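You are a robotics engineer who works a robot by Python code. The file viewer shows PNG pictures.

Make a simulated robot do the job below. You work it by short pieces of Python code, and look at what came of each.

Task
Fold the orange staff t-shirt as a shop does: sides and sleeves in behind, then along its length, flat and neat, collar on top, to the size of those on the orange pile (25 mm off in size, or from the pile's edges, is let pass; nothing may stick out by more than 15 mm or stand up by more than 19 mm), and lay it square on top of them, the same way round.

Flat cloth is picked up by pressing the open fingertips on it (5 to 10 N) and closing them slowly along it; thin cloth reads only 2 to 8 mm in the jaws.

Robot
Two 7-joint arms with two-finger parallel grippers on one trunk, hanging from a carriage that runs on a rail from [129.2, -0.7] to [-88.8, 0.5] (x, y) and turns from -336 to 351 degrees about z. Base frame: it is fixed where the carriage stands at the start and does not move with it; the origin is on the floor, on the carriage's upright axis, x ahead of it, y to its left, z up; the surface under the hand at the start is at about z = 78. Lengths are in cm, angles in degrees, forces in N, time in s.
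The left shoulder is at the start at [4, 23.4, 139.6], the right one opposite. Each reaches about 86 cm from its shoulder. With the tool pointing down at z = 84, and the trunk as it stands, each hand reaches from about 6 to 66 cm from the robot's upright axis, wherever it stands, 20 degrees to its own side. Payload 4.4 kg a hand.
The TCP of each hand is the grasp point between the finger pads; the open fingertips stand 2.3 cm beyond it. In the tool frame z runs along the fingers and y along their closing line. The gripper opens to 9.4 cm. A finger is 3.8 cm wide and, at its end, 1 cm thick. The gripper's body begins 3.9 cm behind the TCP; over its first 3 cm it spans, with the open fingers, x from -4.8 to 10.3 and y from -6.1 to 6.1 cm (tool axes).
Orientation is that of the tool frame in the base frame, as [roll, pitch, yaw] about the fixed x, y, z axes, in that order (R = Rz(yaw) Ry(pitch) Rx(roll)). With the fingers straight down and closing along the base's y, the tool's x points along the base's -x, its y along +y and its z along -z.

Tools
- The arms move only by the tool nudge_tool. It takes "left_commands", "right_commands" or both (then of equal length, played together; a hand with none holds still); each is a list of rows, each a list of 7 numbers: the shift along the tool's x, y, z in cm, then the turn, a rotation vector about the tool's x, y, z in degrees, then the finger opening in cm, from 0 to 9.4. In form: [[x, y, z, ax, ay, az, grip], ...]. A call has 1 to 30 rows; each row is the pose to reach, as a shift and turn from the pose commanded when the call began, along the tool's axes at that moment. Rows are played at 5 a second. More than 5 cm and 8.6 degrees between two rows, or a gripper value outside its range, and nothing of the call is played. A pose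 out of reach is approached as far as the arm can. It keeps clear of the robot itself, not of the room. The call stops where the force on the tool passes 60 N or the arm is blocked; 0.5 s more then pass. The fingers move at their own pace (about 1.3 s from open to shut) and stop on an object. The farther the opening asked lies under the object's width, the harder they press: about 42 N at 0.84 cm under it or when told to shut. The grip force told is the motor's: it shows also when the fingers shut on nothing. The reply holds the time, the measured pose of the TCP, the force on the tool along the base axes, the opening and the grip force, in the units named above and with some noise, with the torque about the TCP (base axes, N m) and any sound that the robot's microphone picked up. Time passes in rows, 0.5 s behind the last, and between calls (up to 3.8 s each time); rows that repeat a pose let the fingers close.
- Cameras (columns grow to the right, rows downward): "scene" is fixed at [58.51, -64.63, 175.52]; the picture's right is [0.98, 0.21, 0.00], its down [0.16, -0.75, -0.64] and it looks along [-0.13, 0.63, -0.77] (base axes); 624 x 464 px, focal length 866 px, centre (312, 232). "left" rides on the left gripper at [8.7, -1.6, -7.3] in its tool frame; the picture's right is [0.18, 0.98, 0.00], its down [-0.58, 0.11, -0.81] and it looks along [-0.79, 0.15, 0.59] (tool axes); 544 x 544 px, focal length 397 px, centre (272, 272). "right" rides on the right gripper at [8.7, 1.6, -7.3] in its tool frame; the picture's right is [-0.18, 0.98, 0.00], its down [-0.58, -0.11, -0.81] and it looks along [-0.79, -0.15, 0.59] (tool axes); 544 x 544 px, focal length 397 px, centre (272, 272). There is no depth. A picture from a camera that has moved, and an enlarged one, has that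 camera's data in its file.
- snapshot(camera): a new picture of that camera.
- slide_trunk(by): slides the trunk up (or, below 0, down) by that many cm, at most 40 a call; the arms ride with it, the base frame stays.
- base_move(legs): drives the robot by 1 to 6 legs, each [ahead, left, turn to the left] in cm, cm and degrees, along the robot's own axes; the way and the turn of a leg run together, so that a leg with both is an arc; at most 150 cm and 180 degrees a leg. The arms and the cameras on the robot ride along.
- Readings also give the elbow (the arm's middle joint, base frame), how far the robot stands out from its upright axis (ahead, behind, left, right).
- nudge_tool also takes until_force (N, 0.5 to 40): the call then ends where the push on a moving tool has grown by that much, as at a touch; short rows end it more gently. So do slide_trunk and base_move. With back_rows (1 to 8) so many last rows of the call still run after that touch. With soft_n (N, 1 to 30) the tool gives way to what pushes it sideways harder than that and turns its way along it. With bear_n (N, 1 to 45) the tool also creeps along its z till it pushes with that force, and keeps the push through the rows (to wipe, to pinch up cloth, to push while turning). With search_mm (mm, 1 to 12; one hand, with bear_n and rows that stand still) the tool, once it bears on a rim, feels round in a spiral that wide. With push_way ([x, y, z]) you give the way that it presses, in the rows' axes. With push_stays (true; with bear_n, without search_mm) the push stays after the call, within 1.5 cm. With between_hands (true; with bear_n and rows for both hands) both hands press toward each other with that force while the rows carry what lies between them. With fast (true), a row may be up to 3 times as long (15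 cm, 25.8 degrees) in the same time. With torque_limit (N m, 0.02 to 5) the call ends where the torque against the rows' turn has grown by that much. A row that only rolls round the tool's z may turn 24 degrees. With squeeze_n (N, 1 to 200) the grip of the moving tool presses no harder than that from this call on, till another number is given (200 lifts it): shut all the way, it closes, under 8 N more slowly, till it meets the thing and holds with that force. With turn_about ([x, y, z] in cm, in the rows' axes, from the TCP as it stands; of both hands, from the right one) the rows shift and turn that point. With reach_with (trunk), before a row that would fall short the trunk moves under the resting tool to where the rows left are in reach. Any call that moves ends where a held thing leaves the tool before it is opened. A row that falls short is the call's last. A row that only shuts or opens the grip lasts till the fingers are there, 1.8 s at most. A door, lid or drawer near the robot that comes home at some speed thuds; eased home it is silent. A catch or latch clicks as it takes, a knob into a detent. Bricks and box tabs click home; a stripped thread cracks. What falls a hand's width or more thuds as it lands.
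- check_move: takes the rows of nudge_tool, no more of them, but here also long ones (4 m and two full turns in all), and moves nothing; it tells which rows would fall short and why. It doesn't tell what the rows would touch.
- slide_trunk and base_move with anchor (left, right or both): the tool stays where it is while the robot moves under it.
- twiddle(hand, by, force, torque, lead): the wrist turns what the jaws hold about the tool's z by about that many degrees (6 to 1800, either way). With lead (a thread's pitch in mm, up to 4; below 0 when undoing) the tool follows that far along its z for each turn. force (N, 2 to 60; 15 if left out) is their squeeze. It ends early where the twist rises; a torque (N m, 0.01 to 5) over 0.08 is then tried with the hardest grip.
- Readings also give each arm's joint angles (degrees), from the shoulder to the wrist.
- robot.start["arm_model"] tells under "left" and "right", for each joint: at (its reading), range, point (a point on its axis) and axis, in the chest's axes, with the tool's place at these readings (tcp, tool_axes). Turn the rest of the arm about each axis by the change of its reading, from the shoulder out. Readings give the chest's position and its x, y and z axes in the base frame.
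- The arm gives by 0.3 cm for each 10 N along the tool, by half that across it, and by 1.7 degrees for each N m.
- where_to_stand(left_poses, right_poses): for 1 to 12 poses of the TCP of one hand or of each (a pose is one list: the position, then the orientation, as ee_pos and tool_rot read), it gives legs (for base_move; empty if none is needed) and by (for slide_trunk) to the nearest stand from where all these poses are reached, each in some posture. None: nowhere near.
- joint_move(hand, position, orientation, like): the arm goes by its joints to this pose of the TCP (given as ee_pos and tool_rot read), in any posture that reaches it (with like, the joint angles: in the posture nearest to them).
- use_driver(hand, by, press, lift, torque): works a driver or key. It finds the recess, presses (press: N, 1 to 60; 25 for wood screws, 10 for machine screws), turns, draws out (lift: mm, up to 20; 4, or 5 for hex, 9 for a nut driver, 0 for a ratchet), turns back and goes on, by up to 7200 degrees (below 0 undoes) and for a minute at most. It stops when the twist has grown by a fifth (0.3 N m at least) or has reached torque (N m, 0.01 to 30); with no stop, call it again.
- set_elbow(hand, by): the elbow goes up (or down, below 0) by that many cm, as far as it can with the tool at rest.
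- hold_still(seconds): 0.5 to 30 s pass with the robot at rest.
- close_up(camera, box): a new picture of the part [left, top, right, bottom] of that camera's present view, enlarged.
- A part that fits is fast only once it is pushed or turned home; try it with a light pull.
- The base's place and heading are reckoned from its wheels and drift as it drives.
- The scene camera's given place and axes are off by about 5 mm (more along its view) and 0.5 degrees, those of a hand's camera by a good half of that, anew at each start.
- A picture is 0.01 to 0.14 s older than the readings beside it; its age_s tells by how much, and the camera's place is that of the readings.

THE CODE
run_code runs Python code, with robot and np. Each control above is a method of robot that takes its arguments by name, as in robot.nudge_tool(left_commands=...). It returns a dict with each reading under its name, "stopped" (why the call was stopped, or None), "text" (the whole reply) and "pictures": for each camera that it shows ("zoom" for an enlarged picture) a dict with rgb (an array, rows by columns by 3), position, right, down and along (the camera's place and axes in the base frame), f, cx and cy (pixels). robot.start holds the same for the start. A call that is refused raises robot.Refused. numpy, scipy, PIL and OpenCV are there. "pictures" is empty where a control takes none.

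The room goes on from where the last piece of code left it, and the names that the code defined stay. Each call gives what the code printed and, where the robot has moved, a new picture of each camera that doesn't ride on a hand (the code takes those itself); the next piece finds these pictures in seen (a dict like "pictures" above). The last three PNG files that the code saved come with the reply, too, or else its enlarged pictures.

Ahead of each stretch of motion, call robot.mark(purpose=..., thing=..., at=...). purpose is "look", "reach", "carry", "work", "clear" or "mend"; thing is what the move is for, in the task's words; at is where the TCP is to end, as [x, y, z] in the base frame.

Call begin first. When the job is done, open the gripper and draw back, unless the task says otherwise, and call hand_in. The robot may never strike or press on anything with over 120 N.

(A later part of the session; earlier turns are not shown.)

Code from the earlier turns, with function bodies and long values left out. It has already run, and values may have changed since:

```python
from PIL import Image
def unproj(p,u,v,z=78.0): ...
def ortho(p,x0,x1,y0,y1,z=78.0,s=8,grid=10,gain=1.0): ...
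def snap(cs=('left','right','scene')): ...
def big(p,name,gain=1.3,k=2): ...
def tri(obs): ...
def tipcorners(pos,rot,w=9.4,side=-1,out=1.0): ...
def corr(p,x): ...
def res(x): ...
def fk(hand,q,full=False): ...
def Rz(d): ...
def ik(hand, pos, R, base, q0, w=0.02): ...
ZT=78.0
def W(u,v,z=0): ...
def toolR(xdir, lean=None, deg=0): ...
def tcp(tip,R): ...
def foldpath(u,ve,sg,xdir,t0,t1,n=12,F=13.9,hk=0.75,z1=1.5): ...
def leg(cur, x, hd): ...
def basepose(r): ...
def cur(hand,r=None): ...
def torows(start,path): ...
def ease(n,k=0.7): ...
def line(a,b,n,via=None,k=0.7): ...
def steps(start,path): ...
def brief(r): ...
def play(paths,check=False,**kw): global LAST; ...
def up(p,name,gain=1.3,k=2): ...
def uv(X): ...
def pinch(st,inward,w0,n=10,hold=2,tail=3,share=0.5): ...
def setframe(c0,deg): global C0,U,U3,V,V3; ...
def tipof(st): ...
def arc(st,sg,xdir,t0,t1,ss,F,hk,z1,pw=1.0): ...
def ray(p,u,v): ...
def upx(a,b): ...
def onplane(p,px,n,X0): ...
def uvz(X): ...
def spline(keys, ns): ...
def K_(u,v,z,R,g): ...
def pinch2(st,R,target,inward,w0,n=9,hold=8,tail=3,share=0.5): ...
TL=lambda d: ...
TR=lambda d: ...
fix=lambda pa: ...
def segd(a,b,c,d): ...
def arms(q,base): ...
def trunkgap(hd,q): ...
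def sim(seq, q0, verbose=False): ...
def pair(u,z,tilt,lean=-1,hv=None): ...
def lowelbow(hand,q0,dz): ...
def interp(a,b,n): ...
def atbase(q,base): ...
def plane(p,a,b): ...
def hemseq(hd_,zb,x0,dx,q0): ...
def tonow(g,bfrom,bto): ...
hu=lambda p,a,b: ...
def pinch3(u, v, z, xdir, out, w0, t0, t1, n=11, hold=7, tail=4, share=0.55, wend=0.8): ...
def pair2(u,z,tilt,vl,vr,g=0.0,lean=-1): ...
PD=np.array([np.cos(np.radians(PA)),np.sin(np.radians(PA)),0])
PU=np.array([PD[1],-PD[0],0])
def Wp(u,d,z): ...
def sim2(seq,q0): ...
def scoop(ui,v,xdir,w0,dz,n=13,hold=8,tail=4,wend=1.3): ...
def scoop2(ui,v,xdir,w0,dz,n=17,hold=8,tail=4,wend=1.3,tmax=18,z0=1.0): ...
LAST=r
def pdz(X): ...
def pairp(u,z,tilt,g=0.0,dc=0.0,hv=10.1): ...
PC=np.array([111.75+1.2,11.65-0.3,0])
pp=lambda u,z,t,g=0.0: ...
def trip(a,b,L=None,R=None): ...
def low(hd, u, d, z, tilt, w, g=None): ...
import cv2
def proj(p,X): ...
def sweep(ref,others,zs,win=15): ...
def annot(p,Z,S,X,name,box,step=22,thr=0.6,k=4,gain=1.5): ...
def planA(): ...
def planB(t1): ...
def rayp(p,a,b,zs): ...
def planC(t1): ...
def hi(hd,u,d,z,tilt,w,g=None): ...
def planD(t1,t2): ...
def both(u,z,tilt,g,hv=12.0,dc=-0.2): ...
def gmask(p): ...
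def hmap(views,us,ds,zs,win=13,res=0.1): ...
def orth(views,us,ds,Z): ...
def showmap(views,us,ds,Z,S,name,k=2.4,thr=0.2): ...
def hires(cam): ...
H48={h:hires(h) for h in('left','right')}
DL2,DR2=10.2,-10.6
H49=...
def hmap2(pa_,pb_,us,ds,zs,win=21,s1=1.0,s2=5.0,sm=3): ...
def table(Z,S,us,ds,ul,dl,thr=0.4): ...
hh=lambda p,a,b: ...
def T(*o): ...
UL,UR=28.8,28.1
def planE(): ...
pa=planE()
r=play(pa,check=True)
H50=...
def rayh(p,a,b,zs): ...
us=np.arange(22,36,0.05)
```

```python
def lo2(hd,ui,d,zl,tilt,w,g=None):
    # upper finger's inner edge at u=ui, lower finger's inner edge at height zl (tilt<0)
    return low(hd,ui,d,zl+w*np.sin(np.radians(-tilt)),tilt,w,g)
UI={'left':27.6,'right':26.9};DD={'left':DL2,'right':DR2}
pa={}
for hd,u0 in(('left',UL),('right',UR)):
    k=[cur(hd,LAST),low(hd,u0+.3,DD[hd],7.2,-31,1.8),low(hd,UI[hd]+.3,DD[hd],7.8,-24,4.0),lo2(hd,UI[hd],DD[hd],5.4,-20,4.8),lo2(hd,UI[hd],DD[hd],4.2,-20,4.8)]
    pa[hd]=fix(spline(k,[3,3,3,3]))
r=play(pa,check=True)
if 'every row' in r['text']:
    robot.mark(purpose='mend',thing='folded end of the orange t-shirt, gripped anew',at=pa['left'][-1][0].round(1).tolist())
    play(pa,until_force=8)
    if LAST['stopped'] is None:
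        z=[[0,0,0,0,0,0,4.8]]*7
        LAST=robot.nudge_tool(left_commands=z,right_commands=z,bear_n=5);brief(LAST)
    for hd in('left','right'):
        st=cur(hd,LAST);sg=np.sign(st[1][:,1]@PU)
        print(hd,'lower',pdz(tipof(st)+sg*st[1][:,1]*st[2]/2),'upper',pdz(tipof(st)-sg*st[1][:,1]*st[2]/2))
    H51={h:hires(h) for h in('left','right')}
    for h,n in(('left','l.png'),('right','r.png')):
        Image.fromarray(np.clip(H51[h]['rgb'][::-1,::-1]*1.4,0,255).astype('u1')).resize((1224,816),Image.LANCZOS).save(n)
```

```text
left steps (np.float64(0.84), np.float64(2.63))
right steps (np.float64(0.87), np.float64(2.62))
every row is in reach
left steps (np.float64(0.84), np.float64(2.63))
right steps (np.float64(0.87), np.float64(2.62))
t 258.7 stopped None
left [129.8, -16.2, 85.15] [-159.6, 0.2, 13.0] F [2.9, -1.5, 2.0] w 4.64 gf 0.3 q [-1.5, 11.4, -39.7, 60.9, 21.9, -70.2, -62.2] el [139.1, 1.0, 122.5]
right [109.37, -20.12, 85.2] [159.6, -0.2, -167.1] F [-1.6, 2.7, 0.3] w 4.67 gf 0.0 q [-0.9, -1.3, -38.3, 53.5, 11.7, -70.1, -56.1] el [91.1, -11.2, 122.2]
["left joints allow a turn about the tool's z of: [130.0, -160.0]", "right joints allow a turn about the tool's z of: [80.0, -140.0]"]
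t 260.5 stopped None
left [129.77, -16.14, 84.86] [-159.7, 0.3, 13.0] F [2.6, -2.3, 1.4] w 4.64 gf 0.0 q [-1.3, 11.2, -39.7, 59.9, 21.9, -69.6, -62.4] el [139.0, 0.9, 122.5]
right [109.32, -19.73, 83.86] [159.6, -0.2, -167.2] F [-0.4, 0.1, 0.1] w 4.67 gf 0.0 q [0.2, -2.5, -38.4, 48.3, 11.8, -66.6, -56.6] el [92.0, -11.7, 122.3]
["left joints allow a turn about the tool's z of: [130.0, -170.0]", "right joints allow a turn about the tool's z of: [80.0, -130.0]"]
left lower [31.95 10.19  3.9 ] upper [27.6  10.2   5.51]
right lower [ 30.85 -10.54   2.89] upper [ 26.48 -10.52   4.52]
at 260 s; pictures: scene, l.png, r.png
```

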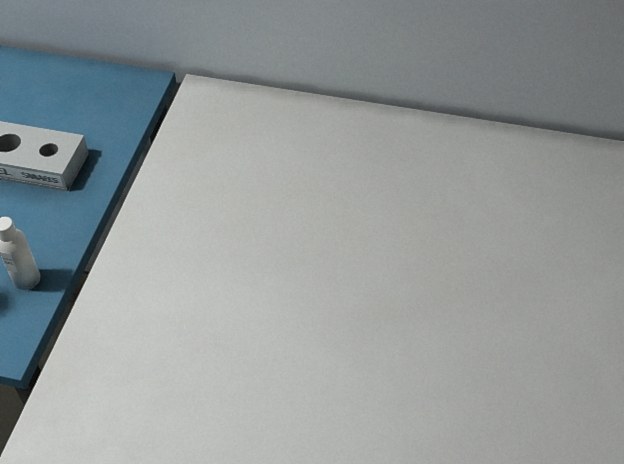

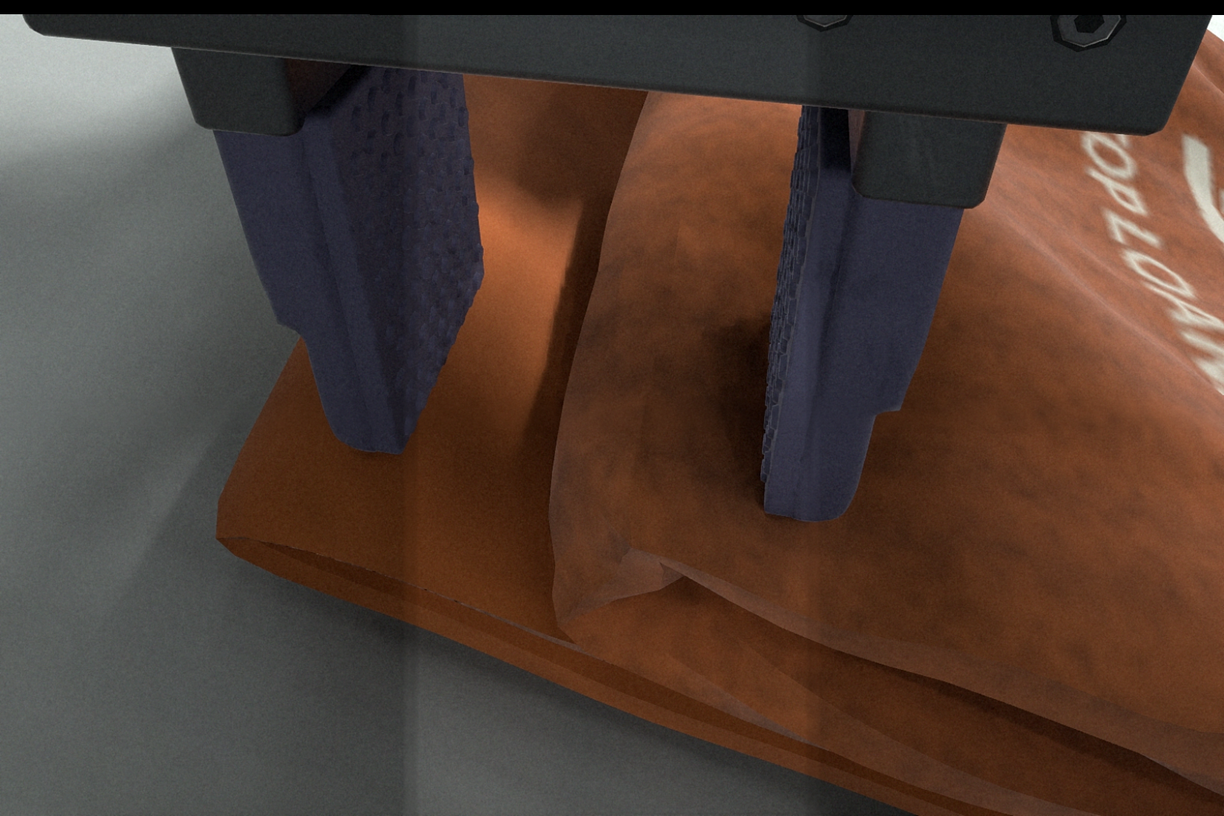

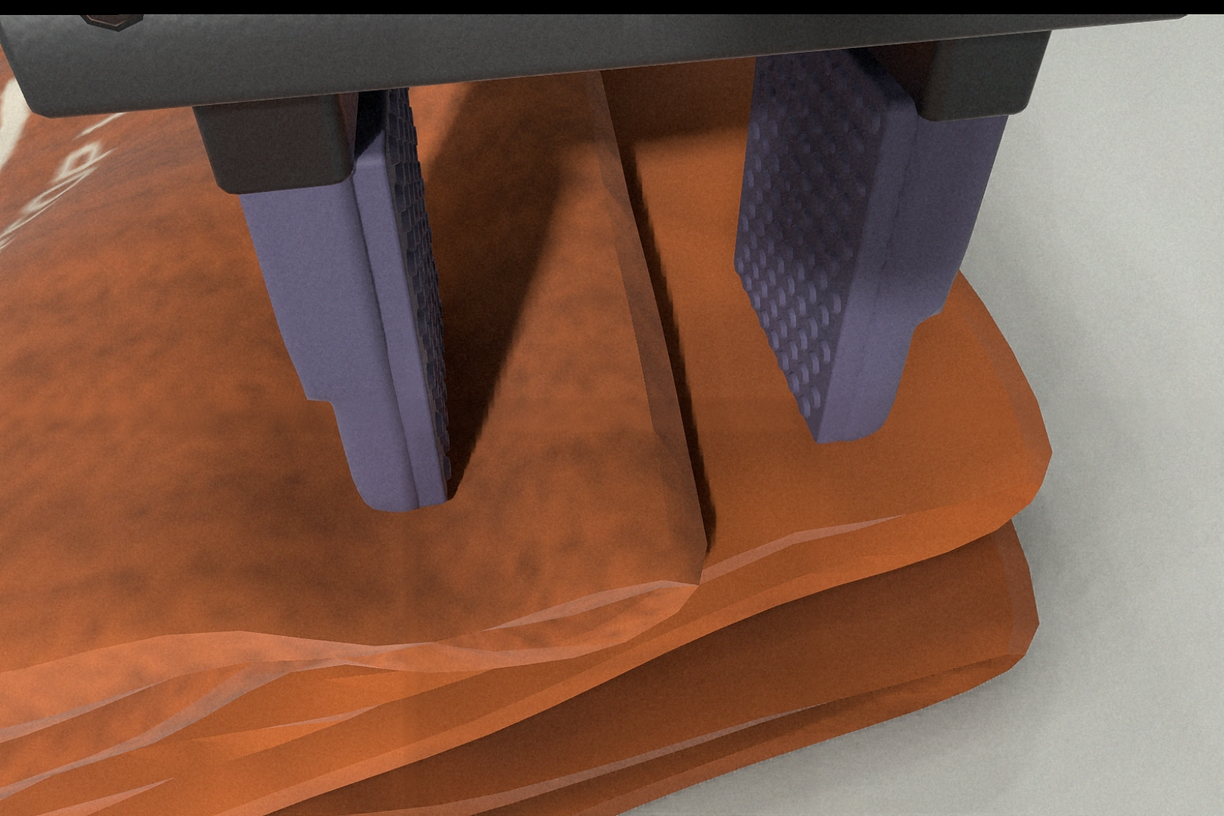

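```python
def rdir(p,a,b):
    u_,v_=1632-a,1088-b
    d=np.array(p['along'])+np.array(p['right'])*(u_-p['cx'])/p['f']+np.array(p['down'])*(v_-p['cy'])/p['f'];return d/np.linalg.norm(d)
def lineX(p,q1,q2,p2,q):
    n=np.cross(rdir(p,*q1),rdir(p,*q2));o=np.array(p['position']);o2=np.array(p2['position']);d=rdir(p2,*q)
    return pdz(o2+d*((o-o2)@n)/(d@n))
print('L sliver',[lineX(H48['left'],(425,1020),(668,1062),H50['left'],q) for q in((255,640),(480,742),(680,840))])
print('R sliver',[lineX(H48['right'],(945,1048),(1058,1022),H50['right'],q) for q in((995,775),(1130,702),(1268,627))])
k=4/3
def atu(p,a,b,u0):
    o=np.array(p['position']);d=rdir(p,a,b);t=(u0-(o-PC)@PU)/(d@PU);return pdz(o+t*d)
def atd(p,a,b,d0):
    o=np.array(p['position']);d=rdir(p,a,b);t=(d0-(o-PC)@PD)/(d@PD);return pdz(o+t*d)
print('cams',pdz(H51['left']['position']),pdz(H51['right']['position']))
print('R now: sliver',[atd(H51['right'],a*k,b*k,-13.2) for a,b in((703,574),(800,536),(905,516))],'corner',atd(H51['right'],1052*k,452*k,-13.1),'fold corner',atd(H51['right'],700*k,583*k,-14.0))
print('L now: sliver',[atd(H51['left'],a*k,b*k,13.1) for a,b in((255,542),(420,586),(580,645))],'corner',atd(H51['left'],218*k,538*k,13.05),'fold corner',atd(H51['left'],557*k,615*k,13.4))
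print('R fold sil',rayh(H51['right'],680*k,420*k,[3,3.5,4,4.5]))
print('L fold sil',rayh(H51['left'],565*k,400*k,[3.5,4,4.5,5]))
Image.fromarray(np.clip(H51['left']['rgb'][::-1,::-1][200:1000,250:1250]*2.0,0,255).astype('u1')).save('l.png')
Image.fromarray(np.clip(H51['right']['rgb'][::-1,::-1][200:1000,450:1450]*1.5,0,255).astype('u1')).save('r.png')
```

```text
L sliver [array([33.24, 13.13,  2.64]), array([30.84, 12.82,  2.3 ]), array([28.1 , 12.31,  1.49])]
R sliver [array([ 28.47, -12.98,   2.54]), array([ 30.16, -13.12,   2.78]), array([ 31.72, -13.27,   3.03])]
cams [31.63 19.01 14.21] [ 30.45 -19.26  13.34]
R now: sliver [array([ 28.96, -13.2 ,   2.53]), array([ 30.29, -13.2 ,   2.54]), array([ 31.64, -13.2 ,   2.07])] corner [ 33.71 -13.1    2.05] fold corner [ 29.07 -14.     3.8 ]
L now: sliver [array([33.45, 13.1 ,  2.38]), array([31.24, 13.1 ,  2.82]), array([29.01, 13.1 ,  2.86])] corner [33.96 13.05  2.03] fold corner [29.61 13.4   3.9 ]
R fold sil [[29.34, -11.17, 3.0], [29.39, -11.56, 3.5], [29.44, -11.95, 4.0], [29.5, -12.34, 4.5]]
L fold sil [[30.21, 9.92, 3.5], [30.28, 10.35, 4.0], [30.34, 10.77, 4.5], [30.41, 11.19, 5.0]]
at 260 s; pictures: l.png, r.png
```

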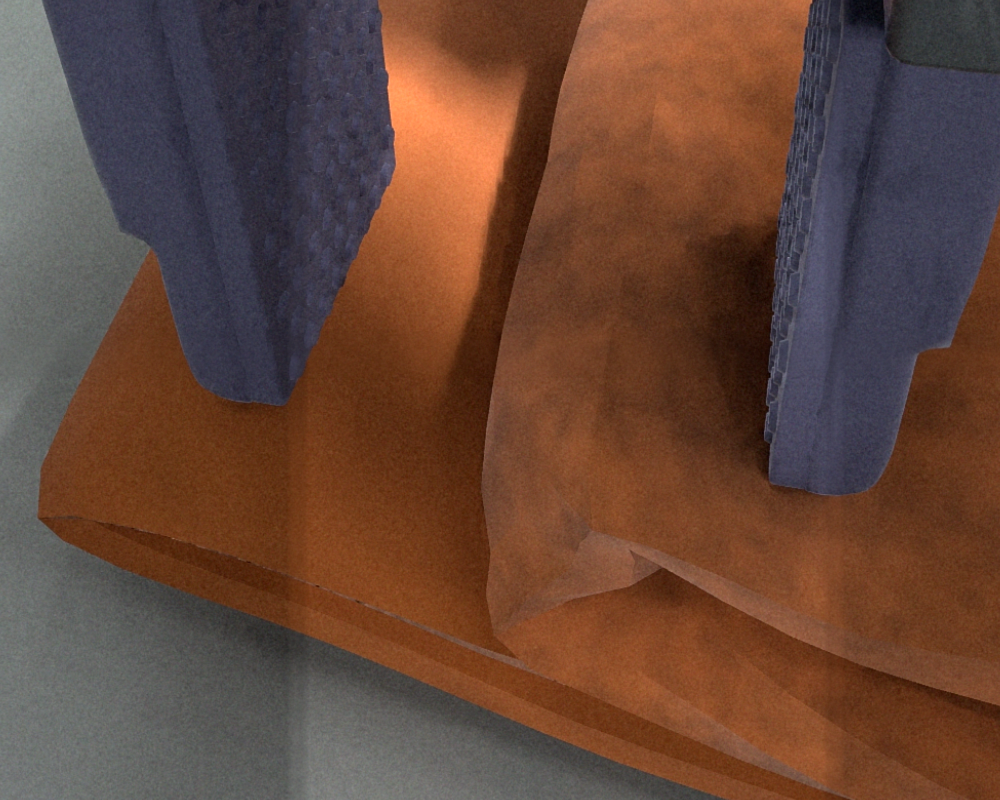

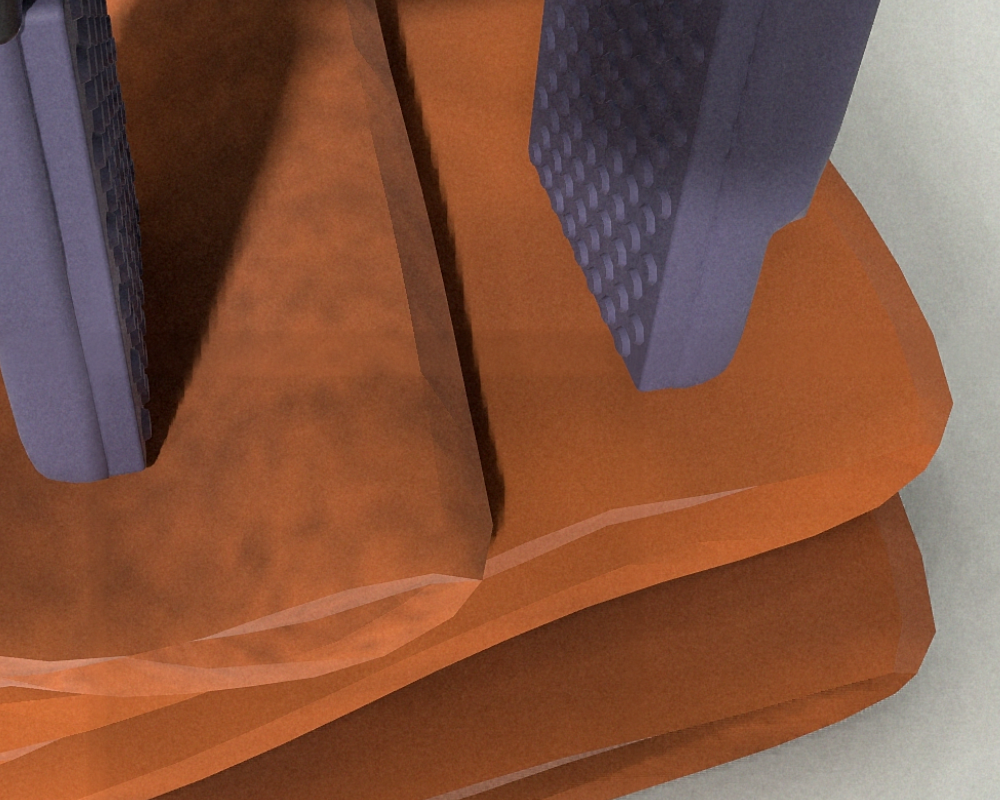

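```python
pa={}
for hd,u0,u1 in(('left',27.6,26.9),('right',26.5,26.1)):
    d0=DD[hd]
    k=[cur(hd,LAST),lo2(hd,u0-.05,d0,3.8,-24,4.6),lo2(hd,u1+.15,d0,3.5,-29,3.7),lo2(hd,u1,d0,3.55,-32,2.9)]
    pa[hd]=spline(k,[3,3,3])
    pa[hd]+= [pa[hd][-1]]
r=play(pa,check=True)
def fingers():
    for hd in('left','right'):
        st=cur(hd,LAST);sg=np.sign(st[1][:,1]@PU)
        print(hd,'+u finger',pdz(tipof(st)+sg*st[1][:,1]*st[2]/2),'-u finger',pdz(tipof(st)-sg*st[1][:,1]*st[2]/2))
def showH(H,gl=1.7,gr=1.4):
    for h,n,g in(('left','l.png',gl),('right','r.png',gr)):
        Image.fromarray(np.clip(H[h]['rgb'][::-1,::-1]*g,0,255).astype('u1')).save(n)
if 'every row' in r['text']:
    play(pa);fingers()
    H52={h:hires(h) for h in('left','right')};showH(H52)
```

```text
left steps (np.float64(0.39), np.float64(1.82))
right steps (np.float64(0.47), np.float64(1.82))
every row is in reach
left steps (np.float64(0.39), np.float64(1.82))
right steps (np.float64(0.47), np.float64(1.82))
t 263.5 stopped None
left [129.5, -14.92, 84.21] [-148.2, -0.3, 13.0] F [2.8, -2.1, 1.6] w 2.79 gf 0.1 q [3.1, 7.7, -39.3, 49.0, 27.0, -75.7, -66.9] el [137.5, -2.4, 122.4]
right [109.01, -18.84, 84.28] [148.4, 0.0, -167.2] F [-0.1, 2.3, 2.3] w 2.69 gf 0.5 q [4.1, -4.8, -36.2, 40.4, 18.0, -73.2, -61.7] el [94.0, -13.8, 122.7]
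["left joints allow a turn about the tool's z of: [120.0, -220.0]", "right joints allow a turn about the tool's z of: [90.0, -120.0]"]
left +u finger [29.29 10.23  3.52] -u finger [26.92 10.22  4.99]
right +u finger [ 28.47 -10.63   3.62] -u finger [ 26.18 -10.62   5.03]
at 264 s; pictures: scene, l.png, r.png
```

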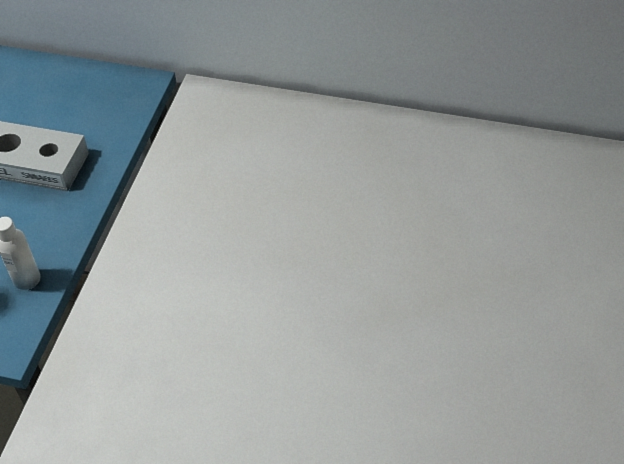

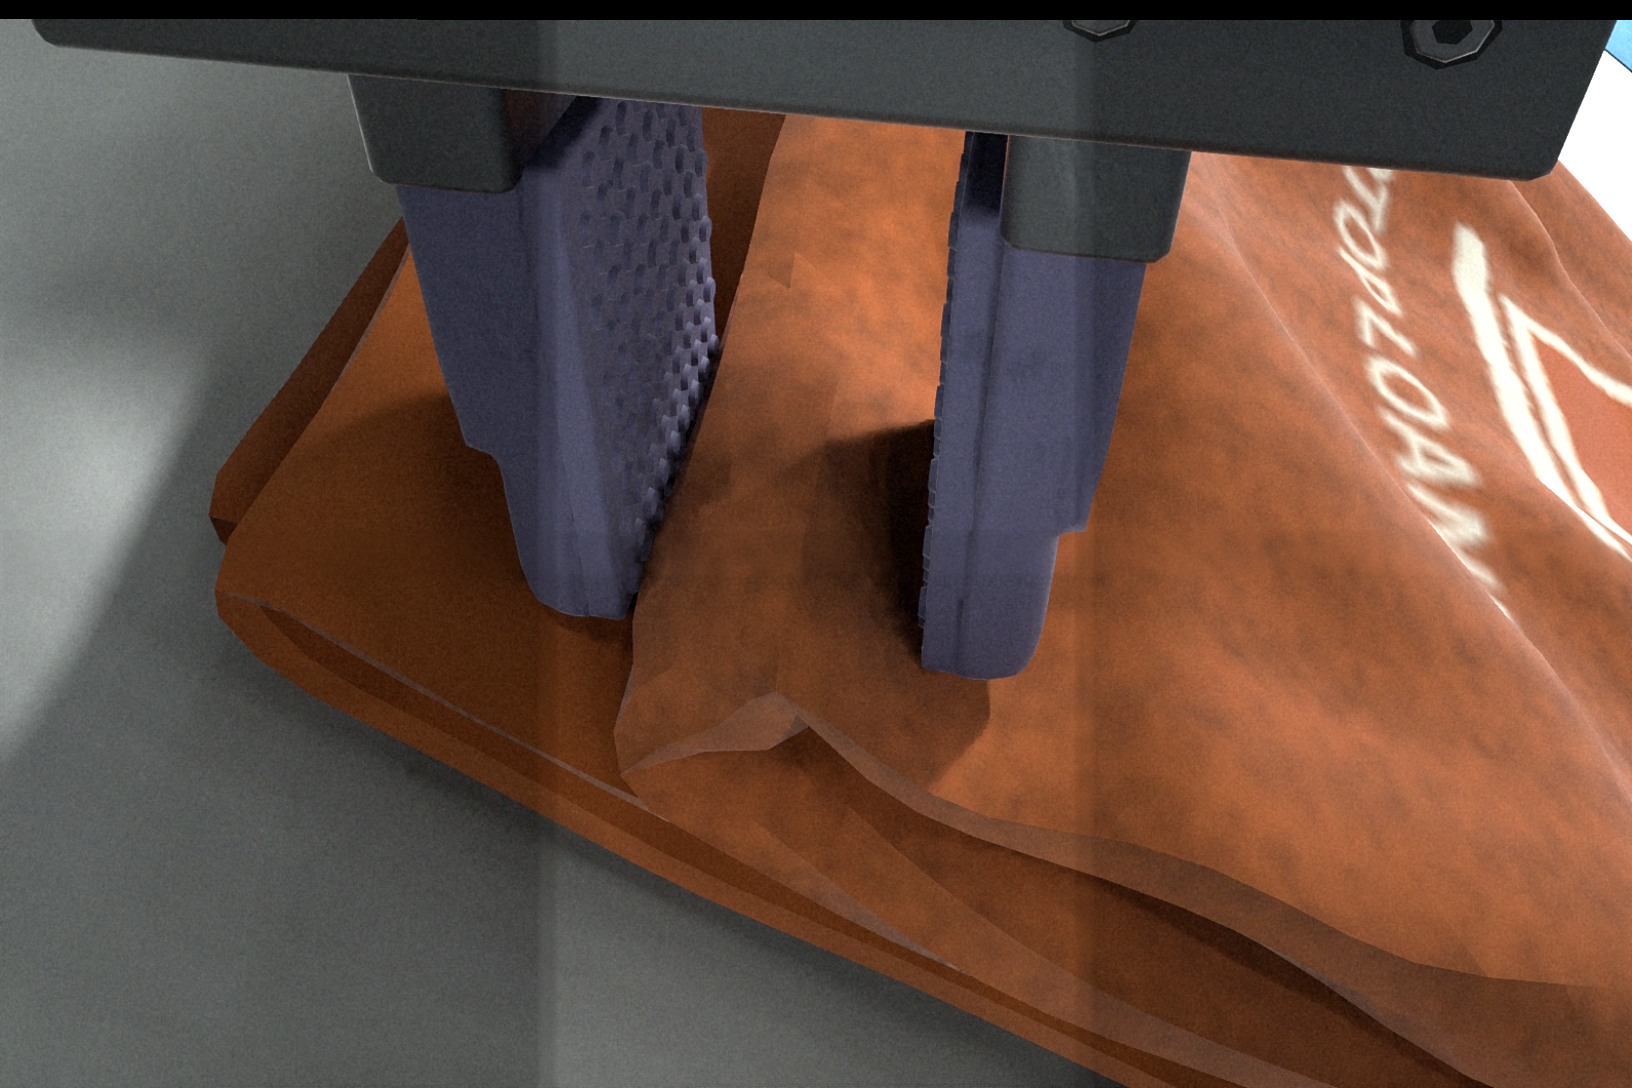

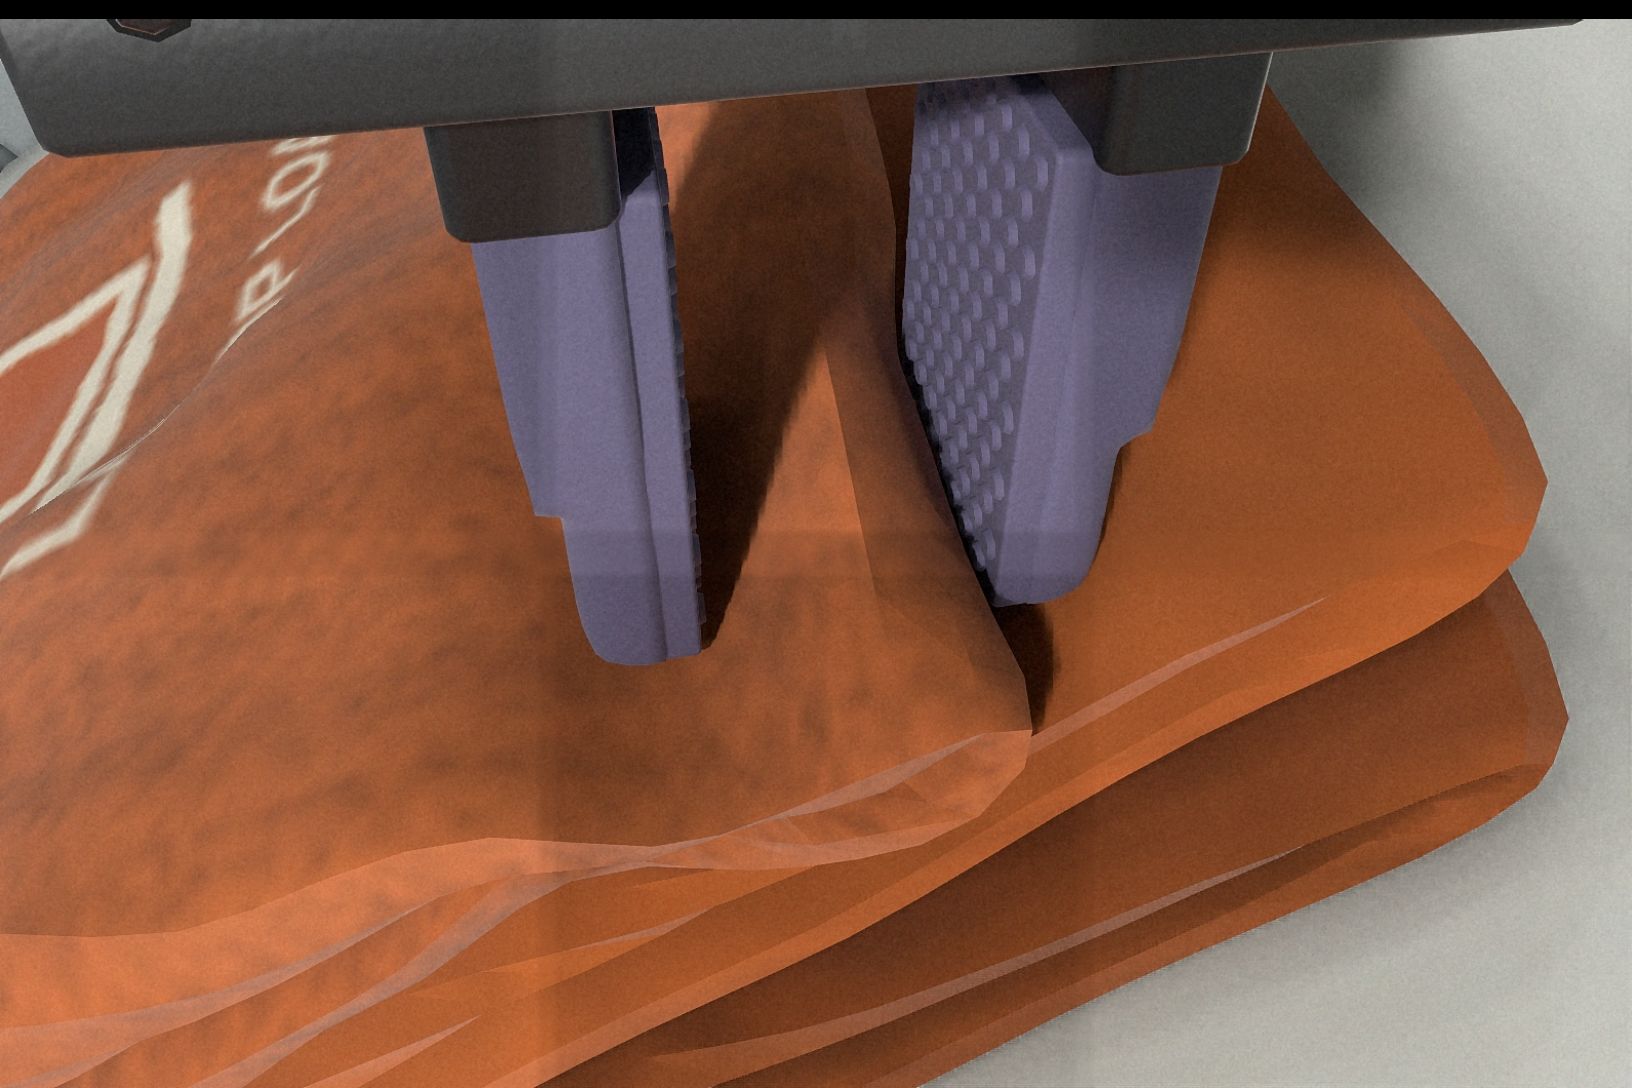

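```python
pa={}
for hd,u1 in(('left',26.9),('right',26.1)):
    d0=DD[hd]
    a=[lo2(hd,u1,d0,zl,-32,w,w if w>=1.3 else 0.0) for w,zl in((2.5,3.55),(2.1,3.62),(1.7,3.8),(1.3,4.0),(1.0,4.15),(0.7,4.3))]
    pa[hd]=a+[a[-1]]*3
r=play(pa,check=True)
if 'every row' in r['text']:
    play(pa);fingers()
    H53={h:hires(h) for h in('left','right')};showH(H53)
```

```text
left steps (np.float64(0.19), np.float64(0.36))
right steps (np.float64(0.19), np.float64(0.45))
every row is in reach
left steps (np.float64(0.19), np.float64(0.36))
right steps (np.float64(0.19), np.float64(0.45))
t 265.5 stopped None
left [129.23, -14.03, 84.51] [-147.9, 0.1, 13.1] F [2.5, -2.9, 0.9] w 0.75 gf 16.8 q [1.5, 8.5, -39.3, 51.6, 27.1, -76.4, -66.4] el [137.8, -1.3, 122.4]
right [108.8, -17.96, 84.41] [147.8, 0.1, -166.8] F [-0.2, 1.0, 1.3] w 0.75 gf 16.6 q [2.9, -4.4, -36.4, 42.0, 17.9, -74.0, -61.5] el [93.6, -13.1, 122.6]
["left joints allow a turn about the tool's z of: [120.0, -210.0]", "right joints allow a turn about the tool's z of: [90.0, -120.0]"]
left +u finger [27.49 10.15  4.36] -u finger [26.85 10.15  4.76]
right +u finger [ 26.72 -10.64   4.26] -u finger [ 26.08 -10.64   4.66]
at 266 s; pictures: scene, l.png, r.png
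```

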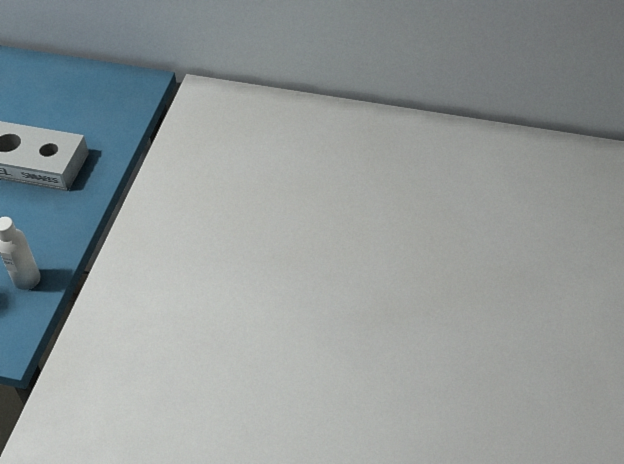

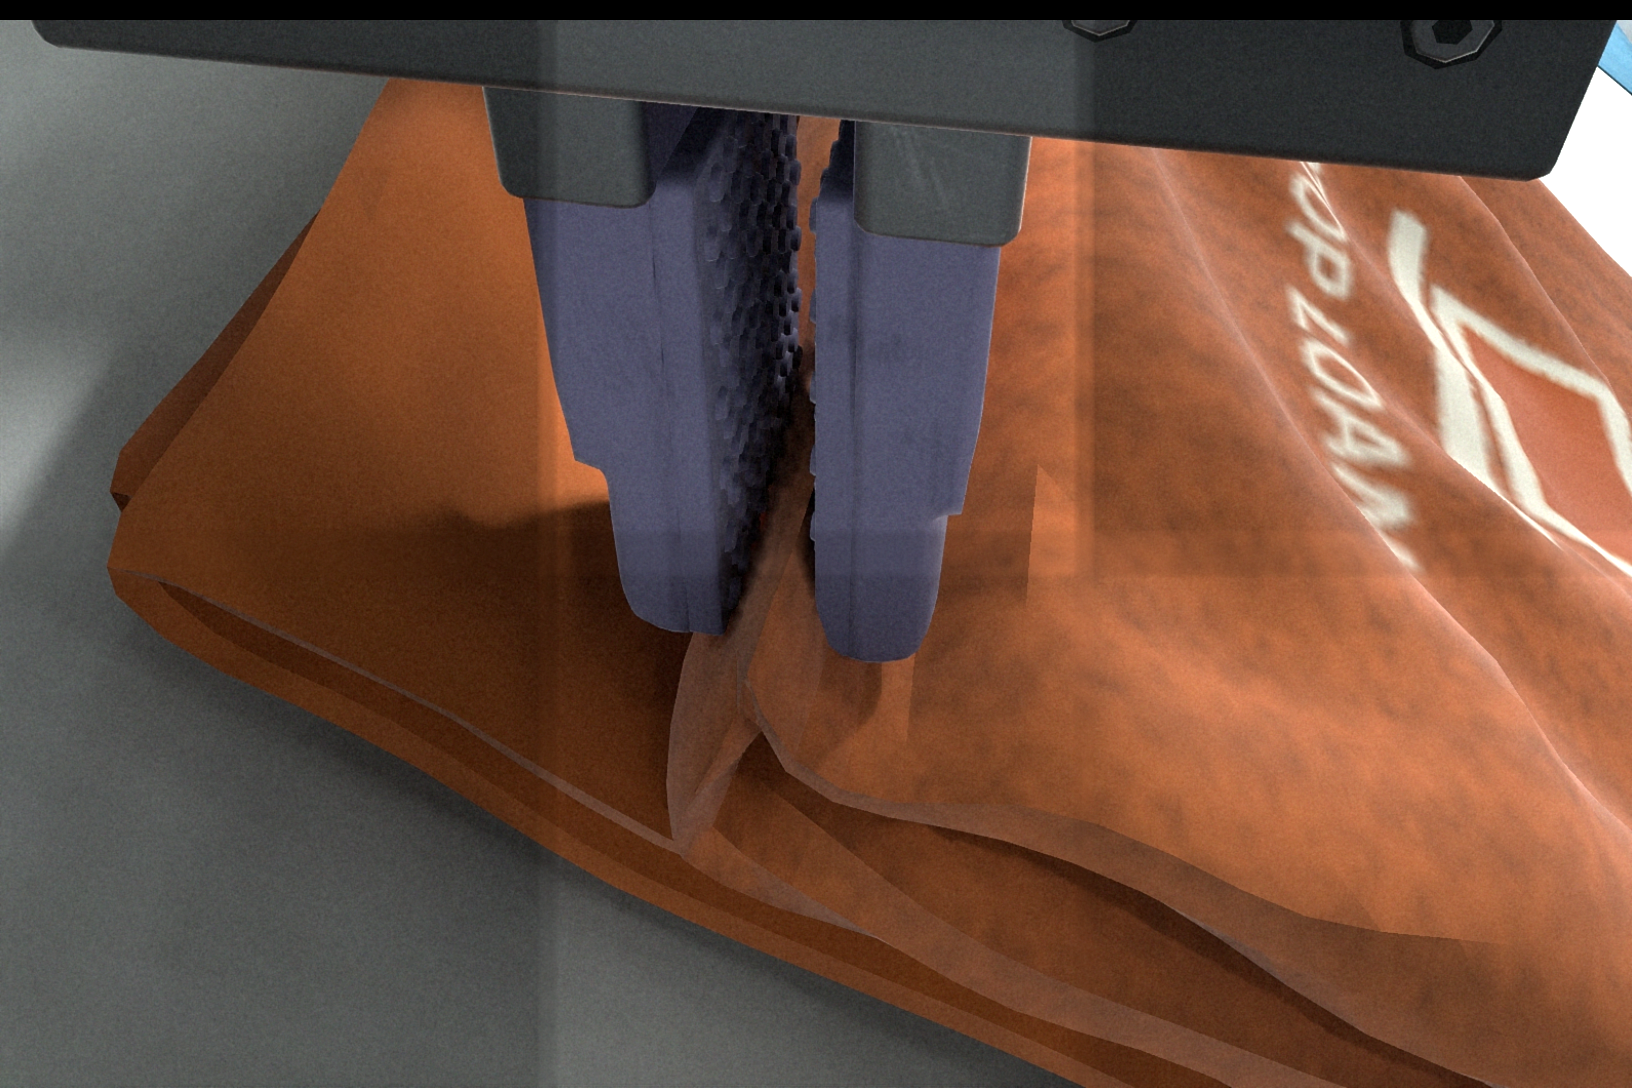

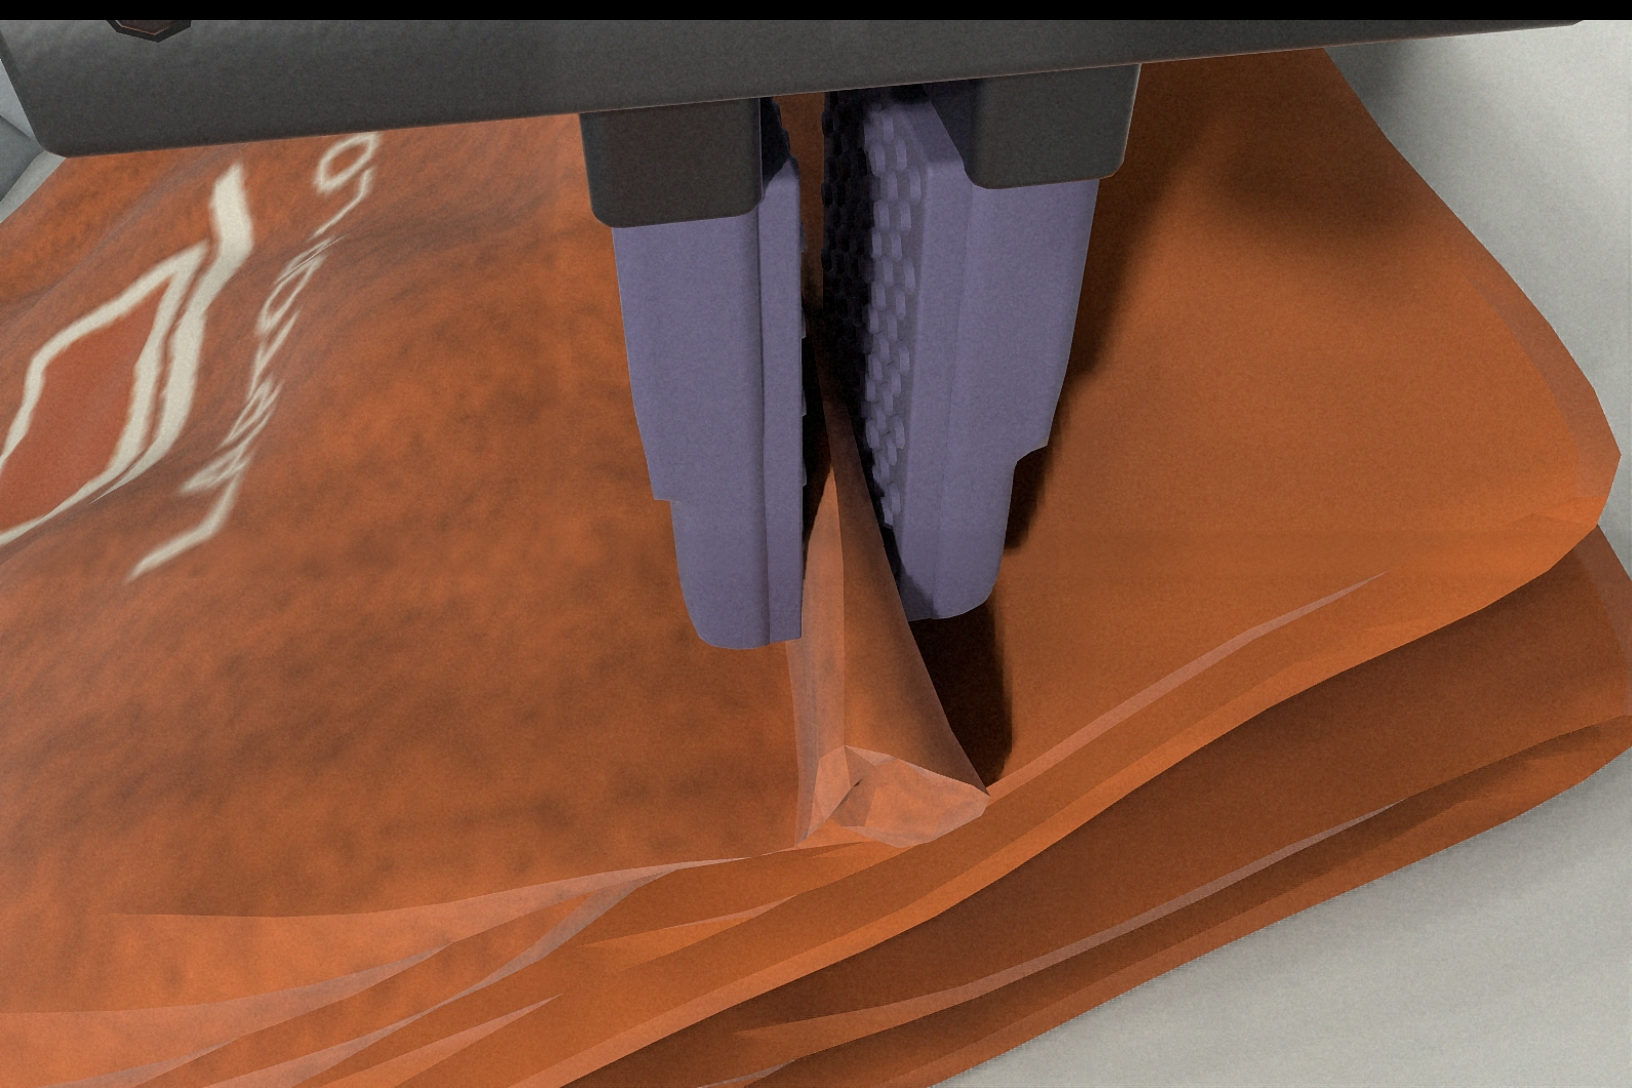

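```python
UF={'left':32.6,'right':32.3}
pa={}
for hd,u1 in(('left',26.9),('right',26.1)):
    d0=DD[hd];uf=UF[hd]
    k=[cur(hd,LAST)[:2]+(0.0,),low(hd,u1+1.2,d0,7.0,-33,0.7,0.0),low(hd,uf-1.6,d0,8.4,-36,0.7,0.0),low(hd,uf,d0,7.2,-37,0.7,0.0)]
    pa[hd]=spline(k,[5,7,5])
r=play(pa,check=True)
if 'every row' in r['text']:
    robot.mark(purpose='carry',thing='orange t-shirt, square onto the pile',at=pa['left'][-1][0].round(1).tolist())
    play(pa);fingers()
    H54={h:hires(h) for h in('left','right')};showH(H54,1.5,1.3)
```

```text
left steps (np.float64(0.67), np.float64(0.51))
right steps (np.float64(0.69), np.float64(0.52))
every row is in reach
left steps (np.float64(0.67), np.float64(0.51))
right steps (np.float64(0.69), np.float64(0.52))
t 269.4 stopped None
left [130.58, -19.67, 86.79] [-143.2, 0.0, 13.0] F [2.3, -1.0, 1.9] w 0.75 gf 15.9 q [9.6, 6.3, -38.3, 45.1, 30.3, -83.6, -69.4] el [137.6, -6.8, 123.1]
right [110.25, -24.07, 86.81] [143.0, -0.3, -166.7] F [-2.1, 2.8, 1.2] w 0.75 gf 16.1 q [12.5, -7.0, -34.2, 33.1, 21.6, -80.0, -65.1] el [96.6, -18.7, 124.1]
["left joints allow a turn about the tool's z of: [110.0, -260.0]", "right joints allow a turn about the tool's z of: [80.0, -110.0]"]
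left +u finger [33.11 10.2   6.72] -u finger [32.51 10.2   7.17]
right +u finger [ 32.82 -10.62   6.75] -u finger [ 32.22 -10.62   7.2 ]
at 270 s; pictures: scene, l.png, r.png
```

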